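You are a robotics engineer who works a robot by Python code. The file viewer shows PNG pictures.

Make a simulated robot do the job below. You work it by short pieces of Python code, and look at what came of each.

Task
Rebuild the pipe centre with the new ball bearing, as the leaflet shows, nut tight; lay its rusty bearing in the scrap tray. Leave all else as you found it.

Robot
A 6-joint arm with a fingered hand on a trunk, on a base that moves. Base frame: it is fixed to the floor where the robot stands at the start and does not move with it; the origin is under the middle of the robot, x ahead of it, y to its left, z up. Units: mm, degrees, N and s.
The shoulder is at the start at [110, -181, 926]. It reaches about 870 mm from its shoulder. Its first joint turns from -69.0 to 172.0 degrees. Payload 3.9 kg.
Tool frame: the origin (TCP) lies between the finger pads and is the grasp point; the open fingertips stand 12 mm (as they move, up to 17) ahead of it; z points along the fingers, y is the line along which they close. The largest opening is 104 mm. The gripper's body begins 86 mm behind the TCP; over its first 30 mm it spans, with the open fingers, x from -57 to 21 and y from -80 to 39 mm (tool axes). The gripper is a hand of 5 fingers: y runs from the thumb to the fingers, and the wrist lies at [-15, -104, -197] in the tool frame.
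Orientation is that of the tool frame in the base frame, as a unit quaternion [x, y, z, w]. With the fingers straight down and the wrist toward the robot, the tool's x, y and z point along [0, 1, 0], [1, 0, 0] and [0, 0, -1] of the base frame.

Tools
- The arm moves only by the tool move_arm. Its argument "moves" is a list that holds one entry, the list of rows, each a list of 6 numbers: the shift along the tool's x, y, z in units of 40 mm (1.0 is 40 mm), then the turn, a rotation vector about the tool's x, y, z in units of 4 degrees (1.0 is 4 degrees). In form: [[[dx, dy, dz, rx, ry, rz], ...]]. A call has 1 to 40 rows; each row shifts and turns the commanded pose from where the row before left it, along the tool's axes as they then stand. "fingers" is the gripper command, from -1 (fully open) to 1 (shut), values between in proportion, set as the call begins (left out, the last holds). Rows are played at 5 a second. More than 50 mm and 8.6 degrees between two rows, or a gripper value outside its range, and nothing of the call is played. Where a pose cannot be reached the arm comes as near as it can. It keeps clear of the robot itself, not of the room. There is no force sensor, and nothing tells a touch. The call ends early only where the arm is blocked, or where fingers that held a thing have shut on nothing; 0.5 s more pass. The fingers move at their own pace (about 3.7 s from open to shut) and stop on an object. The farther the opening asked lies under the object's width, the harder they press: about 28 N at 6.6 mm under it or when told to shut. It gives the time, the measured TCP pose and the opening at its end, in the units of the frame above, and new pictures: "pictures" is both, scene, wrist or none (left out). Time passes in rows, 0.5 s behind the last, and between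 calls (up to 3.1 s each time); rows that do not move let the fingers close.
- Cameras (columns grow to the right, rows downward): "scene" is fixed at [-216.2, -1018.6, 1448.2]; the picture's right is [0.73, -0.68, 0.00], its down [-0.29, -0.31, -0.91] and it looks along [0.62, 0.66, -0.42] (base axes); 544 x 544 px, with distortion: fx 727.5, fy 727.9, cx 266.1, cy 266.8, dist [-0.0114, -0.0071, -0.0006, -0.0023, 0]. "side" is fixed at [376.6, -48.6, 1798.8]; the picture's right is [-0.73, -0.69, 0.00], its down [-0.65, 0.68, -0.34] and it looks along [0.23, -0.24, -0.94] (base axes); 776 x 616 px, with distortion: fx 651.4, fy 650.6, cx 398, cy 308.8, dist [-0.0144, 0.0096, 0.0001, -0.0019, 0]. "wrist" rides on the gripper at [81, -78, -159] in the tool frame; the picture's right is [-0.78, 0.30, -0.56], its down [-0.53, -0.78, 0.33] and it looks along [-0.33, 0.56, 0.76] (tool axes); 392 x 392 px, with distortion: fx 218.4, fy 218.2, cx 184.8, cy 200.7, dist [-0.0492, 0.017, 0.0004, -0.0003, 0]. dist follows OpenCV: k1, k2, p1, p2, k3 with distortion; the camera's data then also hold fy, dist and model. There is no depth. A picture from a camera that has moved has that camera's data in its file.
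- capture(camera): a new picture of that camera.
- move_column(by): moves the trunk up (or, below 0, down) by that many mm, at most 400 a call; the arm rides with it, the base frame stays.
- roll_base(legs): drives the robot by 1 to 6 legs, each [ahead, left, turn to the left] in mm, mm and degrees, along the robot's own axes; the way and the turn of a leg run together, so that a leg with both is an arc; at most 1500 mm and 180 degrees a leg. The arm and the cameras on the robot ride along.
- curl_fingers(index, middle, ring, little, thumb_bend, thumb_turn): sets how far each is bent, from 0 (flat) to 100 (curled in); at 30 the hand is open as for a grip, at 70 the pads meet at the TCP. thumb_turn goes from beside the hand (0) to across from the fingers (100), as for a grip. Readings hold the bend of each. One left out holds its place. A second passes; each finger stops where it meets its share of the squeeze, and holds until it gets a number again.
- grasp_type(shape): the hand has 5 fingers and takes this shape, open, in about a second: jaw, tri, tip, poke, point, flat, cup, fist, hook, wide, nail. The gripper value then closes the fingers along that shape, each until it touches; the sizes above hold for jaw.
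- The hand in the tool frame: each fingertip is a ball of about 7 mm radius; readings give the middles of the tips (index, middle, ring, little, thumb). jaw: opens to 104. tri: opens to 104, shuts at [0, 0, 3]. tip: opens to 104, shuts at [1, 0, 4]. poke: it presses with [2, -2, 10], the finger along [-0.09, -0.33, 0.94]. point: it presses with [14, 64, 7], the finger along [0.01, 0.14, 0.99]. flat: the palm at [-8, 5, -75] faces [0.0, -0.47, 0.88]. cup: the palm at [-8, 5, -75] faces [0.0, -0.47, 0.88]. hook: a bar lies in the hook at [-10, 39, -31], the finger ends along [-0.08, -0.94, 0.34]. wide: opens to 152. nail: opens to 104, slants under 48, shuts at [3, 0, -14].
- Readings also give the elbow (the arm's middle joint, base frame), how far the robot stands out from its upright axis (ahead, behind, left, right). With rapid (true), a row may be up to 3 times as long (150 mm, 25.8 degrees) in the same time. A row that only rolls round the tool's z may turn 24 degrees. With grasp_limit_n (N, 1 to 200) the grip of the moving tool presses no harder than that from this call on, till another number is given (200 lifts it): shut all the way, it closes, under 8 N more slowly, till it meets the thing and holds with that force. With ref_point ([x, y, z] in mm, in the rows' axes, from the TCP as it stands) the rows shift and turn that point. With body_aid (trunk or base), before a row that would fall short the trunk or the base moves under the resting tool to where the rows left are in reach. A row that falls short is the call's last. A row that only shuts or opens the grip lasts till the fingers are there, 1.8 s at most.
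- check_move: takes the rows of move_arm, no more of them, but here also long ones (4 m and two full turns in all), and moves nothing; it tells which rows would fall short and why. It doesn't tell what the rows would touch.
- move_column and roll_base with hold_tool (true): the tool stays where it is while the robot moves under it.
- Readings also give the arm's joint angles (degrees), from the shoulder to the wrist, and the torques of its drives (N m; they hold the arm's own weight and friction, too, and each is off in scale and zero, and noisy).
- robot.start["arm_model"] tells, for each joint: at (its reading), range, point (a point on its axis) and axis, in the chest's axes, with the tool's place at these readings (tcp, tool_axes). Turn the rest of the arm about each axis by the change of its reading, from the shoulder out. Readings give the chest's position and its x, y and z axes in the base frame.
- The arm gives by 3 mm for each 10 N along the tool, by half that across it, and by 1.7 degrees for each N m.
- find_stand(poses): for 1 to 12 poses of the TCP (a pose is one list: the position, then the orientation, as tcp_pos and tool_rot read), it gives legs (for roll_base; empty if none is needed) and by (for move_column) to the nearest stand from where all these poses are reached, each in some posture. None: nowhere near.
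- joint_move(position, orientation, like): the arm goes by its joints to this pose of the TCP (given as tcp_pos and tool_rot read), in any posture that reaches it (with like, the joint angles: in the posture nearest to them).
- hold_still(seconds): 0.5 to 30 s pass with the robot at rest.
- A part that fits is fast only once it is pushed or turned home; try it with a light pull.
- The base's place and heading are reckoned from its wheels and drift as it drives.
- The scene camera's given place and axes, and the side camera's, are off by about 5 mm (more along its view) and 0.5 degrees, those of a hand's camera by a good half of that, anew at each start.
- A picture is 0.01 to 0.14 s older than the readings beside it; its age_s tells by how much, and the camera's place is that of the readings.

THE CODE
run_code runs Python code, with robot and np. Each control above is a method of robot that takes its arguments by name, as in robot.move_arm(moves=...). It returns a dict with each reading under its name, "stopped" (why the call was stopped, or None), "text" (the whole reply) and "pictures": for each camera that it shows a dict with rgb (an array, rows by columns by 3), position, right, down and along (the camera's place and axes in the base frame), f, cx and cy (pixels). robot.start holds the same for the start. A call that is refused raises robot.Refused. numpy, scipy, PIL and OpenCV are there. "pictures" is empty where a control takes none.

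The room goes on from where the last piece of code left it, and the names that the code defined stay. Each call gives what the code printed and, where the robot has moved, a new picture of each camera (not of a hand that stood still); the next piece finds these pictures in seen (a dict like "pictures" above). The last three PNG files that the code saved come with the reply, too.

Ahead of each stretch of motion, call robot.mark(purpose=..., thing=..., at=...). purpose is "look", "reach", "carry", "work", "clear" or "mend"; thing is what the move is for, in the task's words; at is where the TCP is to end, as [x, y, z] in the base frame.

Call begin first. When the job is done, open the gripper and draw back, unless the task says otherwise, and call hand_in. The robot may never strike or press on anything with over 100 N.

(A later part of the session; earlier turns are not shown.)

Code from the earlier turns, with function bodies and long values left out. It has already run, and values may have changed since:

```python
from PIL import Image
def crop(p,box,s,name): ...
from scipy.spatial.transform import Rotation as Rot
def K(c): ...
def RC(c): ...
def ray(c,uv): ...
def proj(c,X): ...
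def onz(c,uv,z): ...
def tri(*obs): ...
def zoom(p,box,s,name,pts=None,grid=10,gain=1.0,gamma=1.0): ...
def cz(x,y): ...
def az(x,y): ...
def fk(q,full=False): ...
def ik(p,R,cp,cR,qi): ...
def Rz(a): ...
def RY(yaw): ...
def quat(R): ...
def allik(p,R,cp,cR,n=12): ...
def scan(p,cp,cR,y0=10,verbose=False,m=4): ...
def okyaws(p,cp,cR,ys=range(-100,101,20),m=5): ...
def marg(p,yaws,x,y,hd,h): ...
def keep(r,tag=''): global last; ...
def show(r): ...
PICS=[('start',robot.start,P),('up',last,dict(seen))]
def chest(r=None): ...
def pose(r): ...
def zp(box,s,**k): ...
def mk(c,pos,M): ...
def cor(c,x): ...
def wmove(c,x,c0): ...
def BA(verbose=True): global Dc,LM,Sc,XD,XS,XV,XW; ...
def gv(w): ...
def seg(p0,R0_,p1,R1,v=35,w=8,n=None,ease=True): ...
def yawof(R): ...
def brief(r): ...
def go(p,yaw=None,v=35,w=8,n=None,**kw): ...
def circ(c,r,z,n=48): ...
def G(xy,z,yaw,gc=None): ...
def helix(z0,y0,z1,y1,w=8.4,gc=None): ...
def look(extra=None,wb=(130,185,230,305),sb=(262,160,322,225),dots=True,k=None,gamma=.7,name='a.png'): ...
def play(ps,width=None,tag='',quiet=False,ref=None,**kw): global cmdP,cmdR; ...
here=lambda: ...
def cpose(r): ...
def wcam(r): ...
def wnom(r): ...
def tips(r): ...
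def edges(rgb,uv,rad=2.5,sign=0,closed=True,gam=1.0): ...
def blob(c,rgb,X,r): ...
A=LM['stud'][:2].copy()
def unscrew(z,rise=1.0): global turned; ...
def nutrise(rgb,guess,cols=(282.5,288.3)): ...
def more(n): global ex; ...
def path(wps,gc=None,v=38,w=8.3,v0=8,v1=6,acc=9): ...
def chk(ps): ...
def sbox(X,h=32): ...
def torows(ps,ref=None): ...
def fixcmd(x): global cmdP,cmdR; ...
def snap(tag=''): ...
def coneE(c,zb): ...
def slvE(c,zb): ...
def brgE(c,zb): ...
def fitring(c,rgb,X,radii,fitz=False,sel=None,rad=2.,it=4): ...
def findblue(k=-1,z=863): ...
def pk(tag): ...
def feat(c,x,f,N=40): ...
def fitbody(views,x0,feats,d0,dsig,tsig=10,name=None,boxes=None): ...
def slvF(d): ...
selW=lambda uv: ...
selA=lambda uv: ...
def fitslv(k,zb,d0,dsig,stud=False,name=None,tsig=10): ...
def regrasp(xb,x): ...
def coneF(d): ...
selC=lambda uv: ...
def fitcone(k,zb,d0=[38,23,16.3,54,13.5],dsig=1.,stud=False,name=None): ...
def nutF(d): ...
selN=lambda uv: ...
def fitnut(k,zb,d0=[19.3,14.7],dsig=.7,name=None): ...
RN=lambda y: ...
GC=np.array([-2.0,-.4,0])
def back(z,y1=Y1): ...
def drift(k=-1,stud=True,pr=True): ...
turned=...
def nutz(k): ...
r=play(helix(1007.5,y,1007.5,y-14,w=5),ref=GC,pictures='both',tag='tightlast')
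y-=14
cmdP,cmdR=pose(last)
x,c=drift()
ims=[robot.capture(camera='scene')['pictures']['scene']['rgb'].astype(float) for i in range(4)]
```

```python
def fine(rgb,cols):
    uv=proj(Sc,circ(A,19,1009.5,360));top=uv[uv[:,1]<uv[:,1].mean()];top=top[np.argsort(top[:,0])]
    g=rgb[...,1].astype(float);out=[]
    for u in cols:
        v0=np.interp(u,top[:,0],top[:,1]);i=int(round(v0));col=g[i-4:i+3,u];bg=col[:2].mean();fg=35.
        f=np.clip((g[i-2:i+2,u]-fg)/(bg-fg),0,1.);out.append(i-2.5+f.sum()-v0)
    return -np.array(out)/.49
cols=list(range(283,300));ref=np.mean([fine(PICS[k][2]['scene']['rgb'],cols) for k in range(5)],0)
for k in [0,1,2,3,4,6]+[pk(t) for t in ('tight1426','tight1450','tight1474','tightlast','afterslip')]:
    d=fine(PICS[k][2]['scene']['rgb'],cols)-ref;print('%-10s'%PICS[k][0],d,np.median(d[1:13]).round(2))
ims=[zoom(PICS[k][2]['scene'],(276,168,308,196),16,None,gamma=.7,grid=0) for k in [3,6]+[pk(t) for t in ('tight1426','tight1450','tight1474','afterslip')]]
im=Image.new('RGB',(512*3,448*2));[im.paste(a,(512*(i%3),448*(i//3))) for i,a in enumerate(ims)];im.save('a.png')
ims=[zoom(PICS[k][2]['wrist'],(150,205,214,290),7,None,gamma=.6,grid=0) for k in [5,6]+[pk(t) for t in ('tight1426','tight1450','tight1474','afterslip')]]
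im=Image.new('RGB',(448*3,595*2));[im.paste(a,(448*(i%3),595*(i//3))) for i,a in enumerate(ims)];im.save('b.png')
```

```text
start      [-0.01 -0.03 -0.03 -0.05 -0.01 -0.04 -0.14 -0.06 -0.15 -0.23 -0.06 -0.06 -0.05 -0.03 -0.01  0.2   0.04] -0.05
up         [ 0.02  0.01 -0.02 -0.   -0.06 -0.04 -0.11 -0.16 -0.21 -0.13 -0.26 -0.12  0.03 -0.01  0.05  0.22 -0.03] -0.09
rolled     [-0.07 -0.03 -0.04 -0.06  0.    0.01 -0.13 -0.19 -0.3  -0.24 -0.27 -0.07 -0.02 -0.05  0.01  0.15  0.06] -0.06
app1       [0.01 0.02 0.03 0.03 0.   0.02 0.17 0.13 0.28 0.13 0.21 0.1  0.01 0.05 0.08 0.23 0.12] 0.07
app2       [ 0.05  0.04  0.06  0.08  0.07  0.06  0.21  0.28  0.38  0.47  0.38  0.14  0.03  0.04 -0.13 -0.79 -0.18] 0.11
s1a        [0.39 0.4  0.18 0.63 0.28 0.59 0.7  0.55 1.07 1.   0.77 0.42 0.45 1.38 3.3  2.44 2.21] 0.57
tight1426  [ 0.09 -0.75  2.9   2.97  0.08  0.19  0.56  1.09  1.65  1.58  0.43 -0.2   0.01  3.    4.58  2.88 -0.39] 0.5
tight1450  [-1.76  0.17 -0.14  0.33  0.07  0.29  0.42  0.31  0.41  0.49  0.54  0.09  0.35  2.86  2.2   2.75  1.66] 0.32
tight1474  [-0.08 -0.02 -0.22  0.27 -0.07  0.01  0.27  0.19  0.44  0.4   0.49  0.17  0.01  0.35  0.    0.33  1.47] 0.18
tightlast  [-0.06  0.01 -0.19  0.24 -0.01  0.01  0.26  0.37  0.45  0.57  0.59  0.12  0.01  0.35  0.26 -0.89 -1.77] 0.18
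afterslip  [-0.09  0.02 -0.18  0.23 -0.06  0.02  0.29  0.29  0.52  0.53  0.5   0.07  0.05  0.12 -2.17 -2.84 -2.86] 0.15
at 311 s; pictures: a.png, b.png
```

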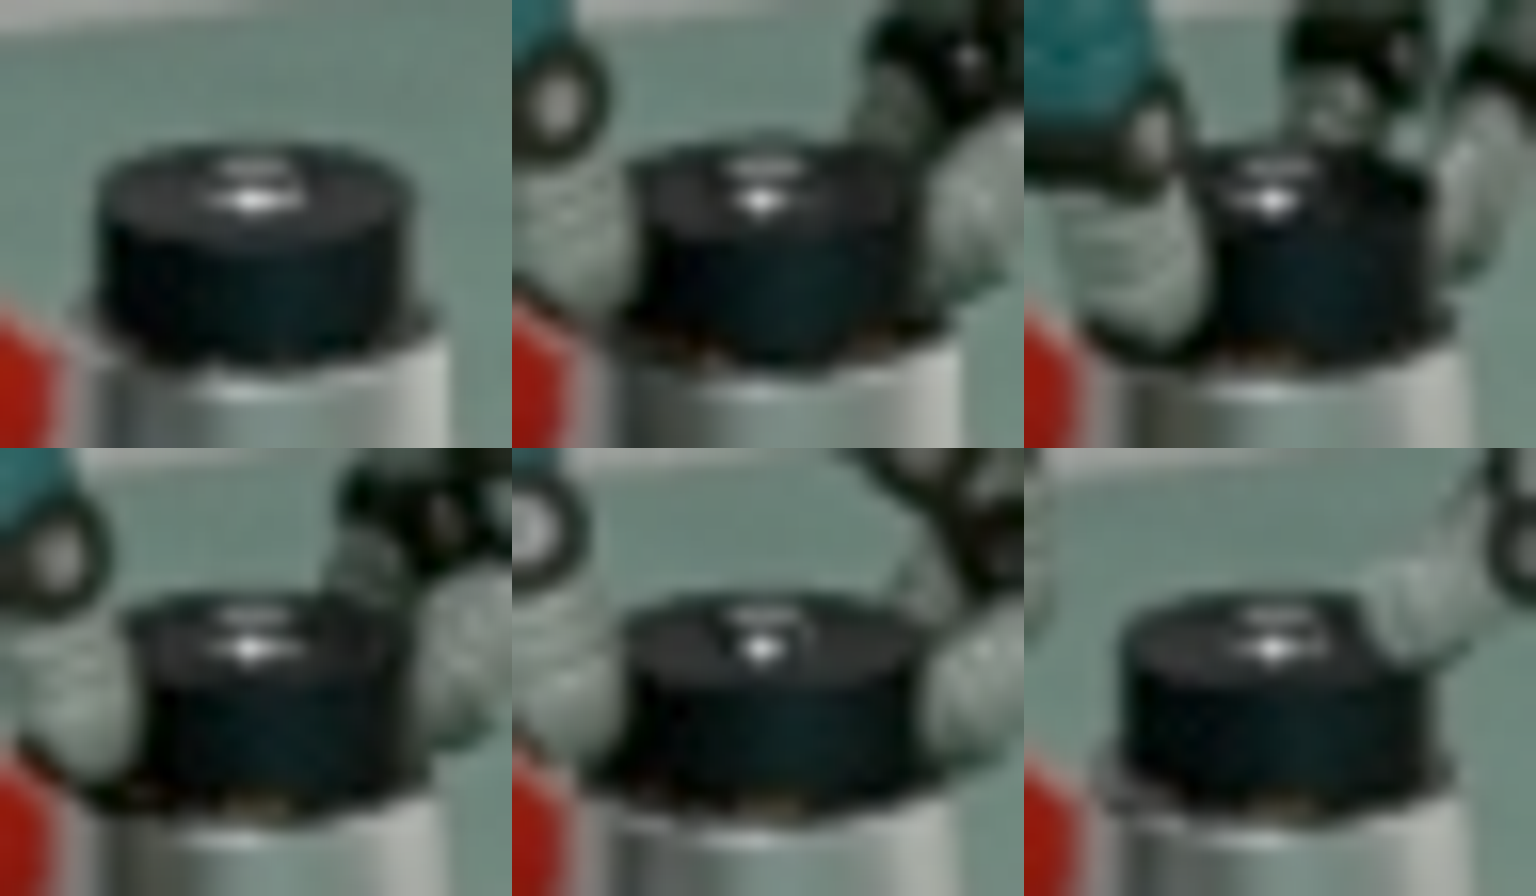

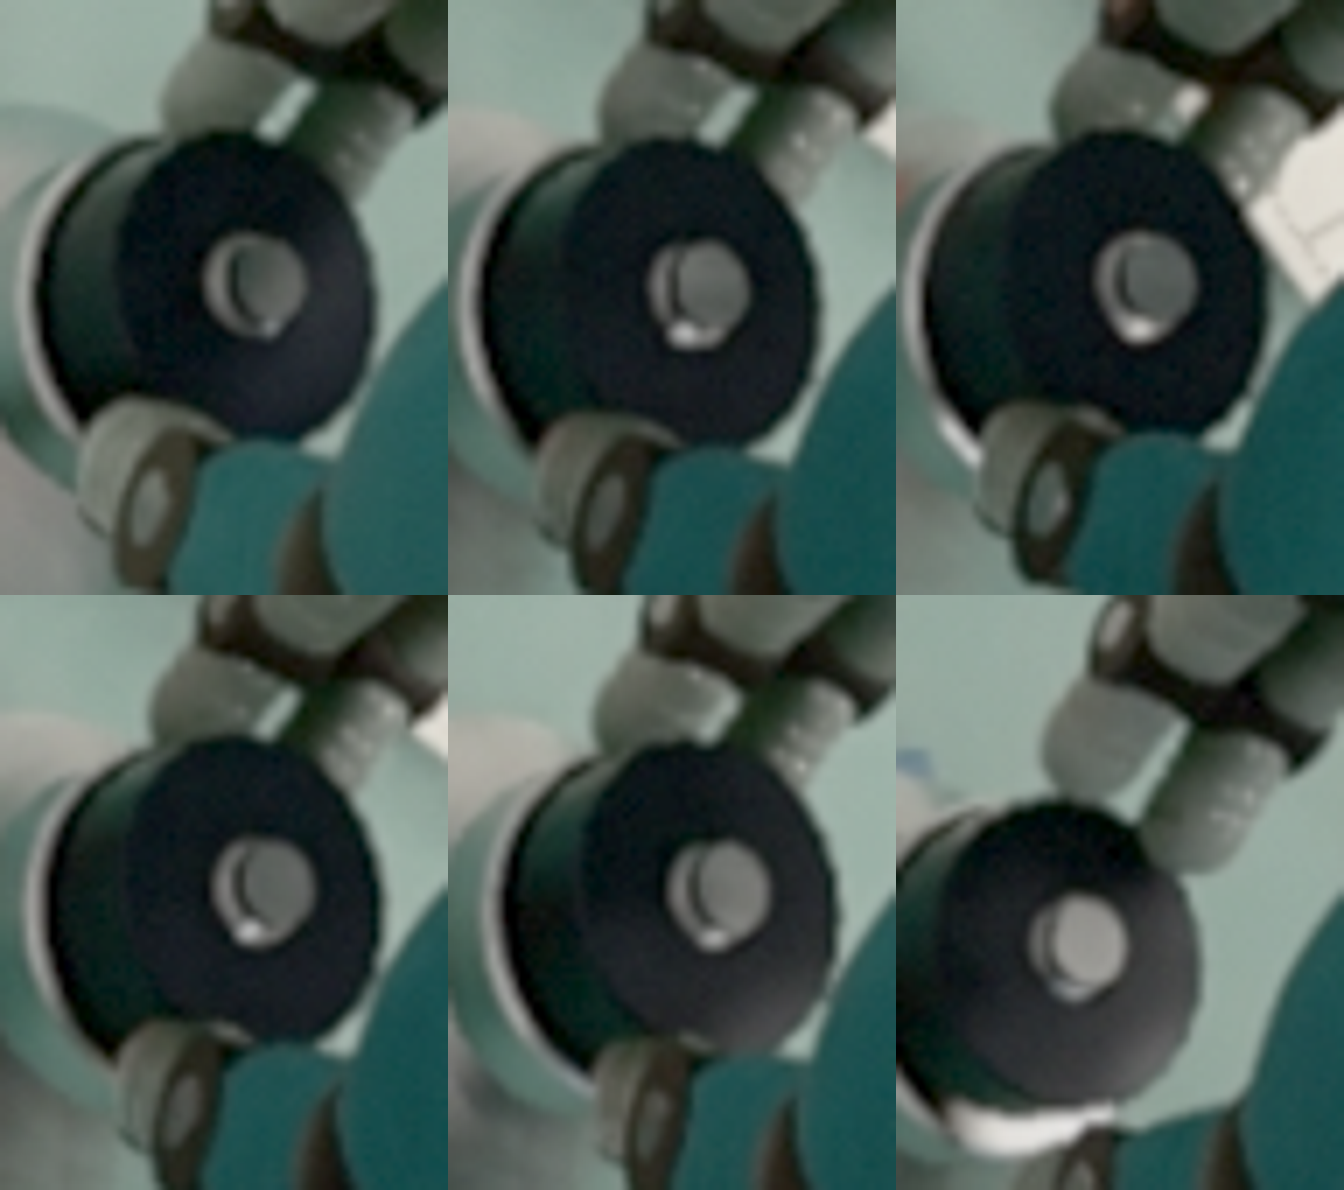

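```python
fixcmd([-1.2,-.7,-.6,0,0,0])
robot.mark(purpose='clear',thing='nut of the pipe centre',at=[600,-110,1080])
c0=(cmdP+cmdR@GC)[:2];y0=yawof(cmdR)
ps=path([(*c0,1075,y0,30),(600,-130,1080,-50)],v=35,v0=10,v1=6,acc=10)
dR=Rot.from_matrix(cmdR@RY(y0).T).as_rotvec()
ps=[(p,Rot.from_rotvec(dR*max(0,1-(i+1)/5)).as_matrix()@R) for i,(p,R) in enumerate(ps)];assert chk(ps)
r=play(ps,width=104);snap('final')
fs=robot.capture(camera='side')['pictures']['side'];fc=PICS[-1][2]['scene']
print(np.median((fine(fc['rgb'],cols)-ref)).round(2),(fine(fc['rgb'],cols)-ref))
a=zoom(PICS[1][2]['scene'],(210,160,350,290),6,None,gamma=.8);b=zoom(fc,(210,160,350,290),6,None,gamma=.8)
im=Image.new('RGB',(a.width*2,a.height));im.paste(a,(0,0));im.paste(b,(a.width,0));im.save('a.png')
```

```text
rows 10 min [  22.   -5.    0.   86.  -29. -106.   28.] max [ 36.  15.   0. 115.  -6. -89.  36.] err 0.0
t 313.3 tcp [ 602.9 -128.2 1078.4] err [ 1.11  0.82 -1.6 ] yaw -50.0 rerr [-0.36 -0.01 -0.01] w 94.8 stop None
   tips [9.4, 59.3, 3.3] [-8.8, 58.9, 4.9] [0.6, -58.9, 1.0] tq [12.98, 3.91, -0.36, 4.54, -0.8, 0.59, 0.12]
-0.13 [-0.22 -0.16 -0.32  0.08 -0.16 -0.03 -0.01 -0.15 -0.29 -0.41 -0.25  0.03  0.03  0.22 -0.13  0.03  0.02]
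at 314 s; pictures: scene, wrist, side, a.png
```

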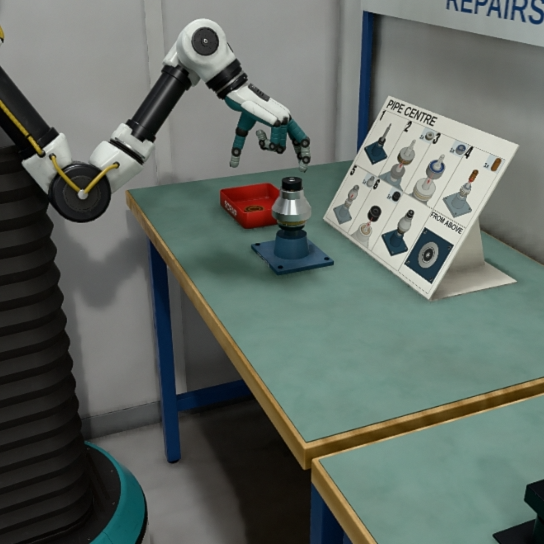

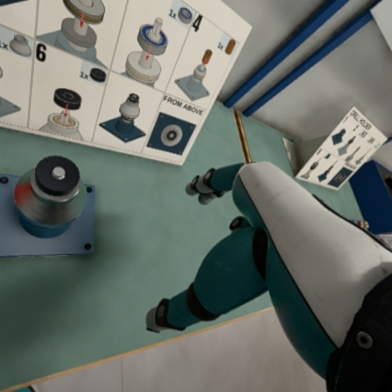

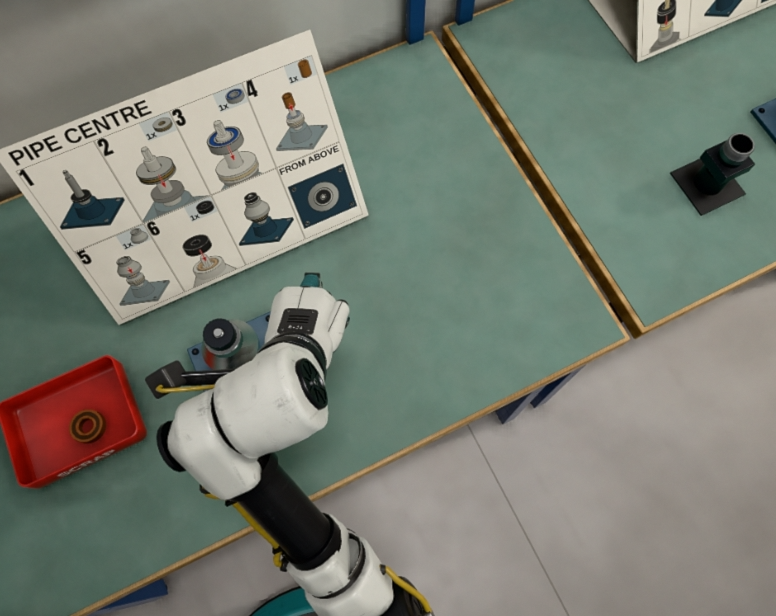

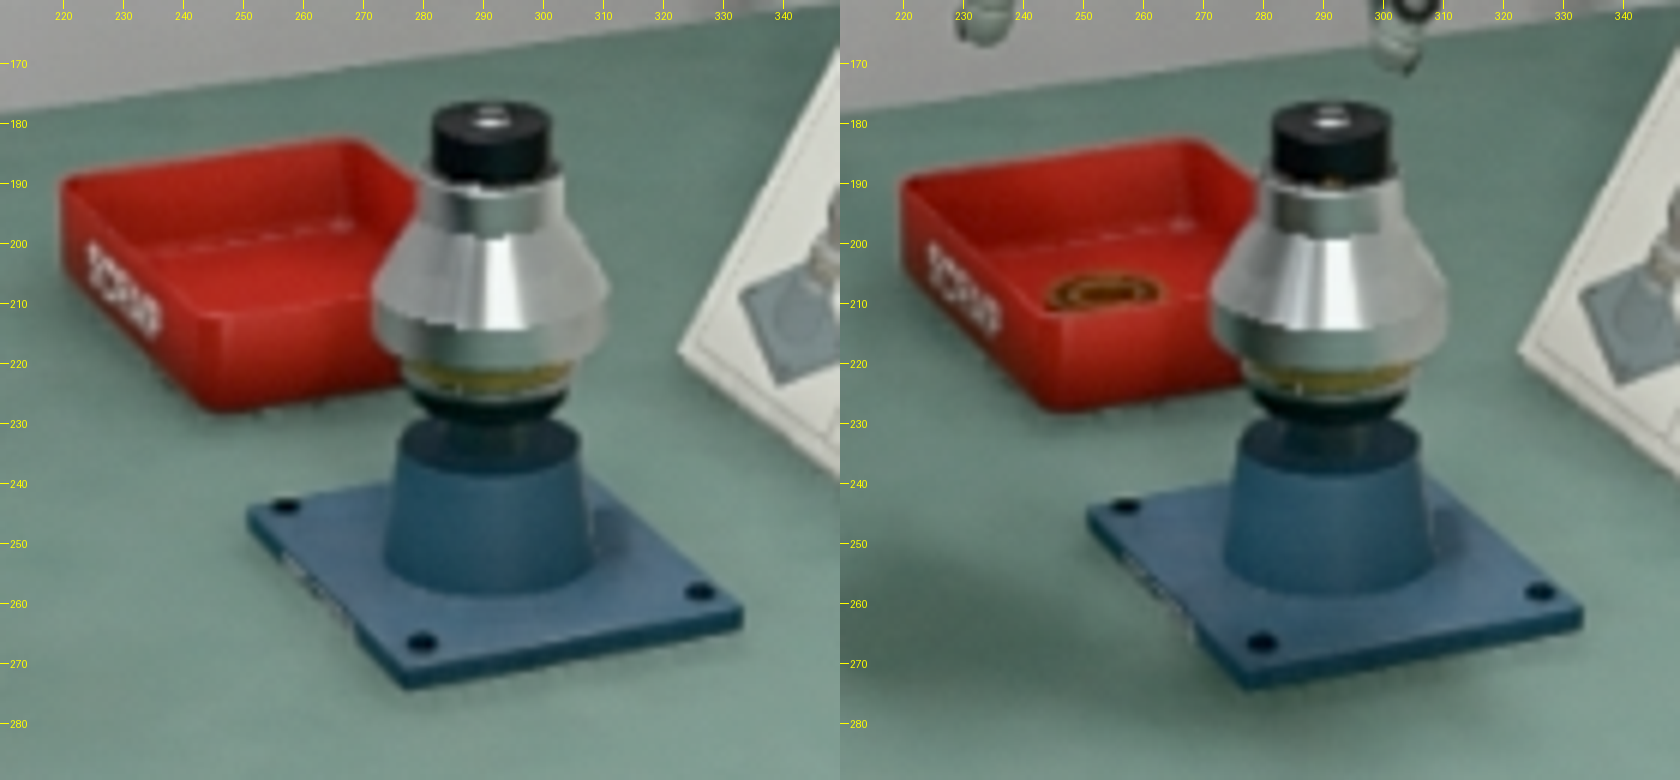

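Request:
hand_in()

```text
Handed in.
```

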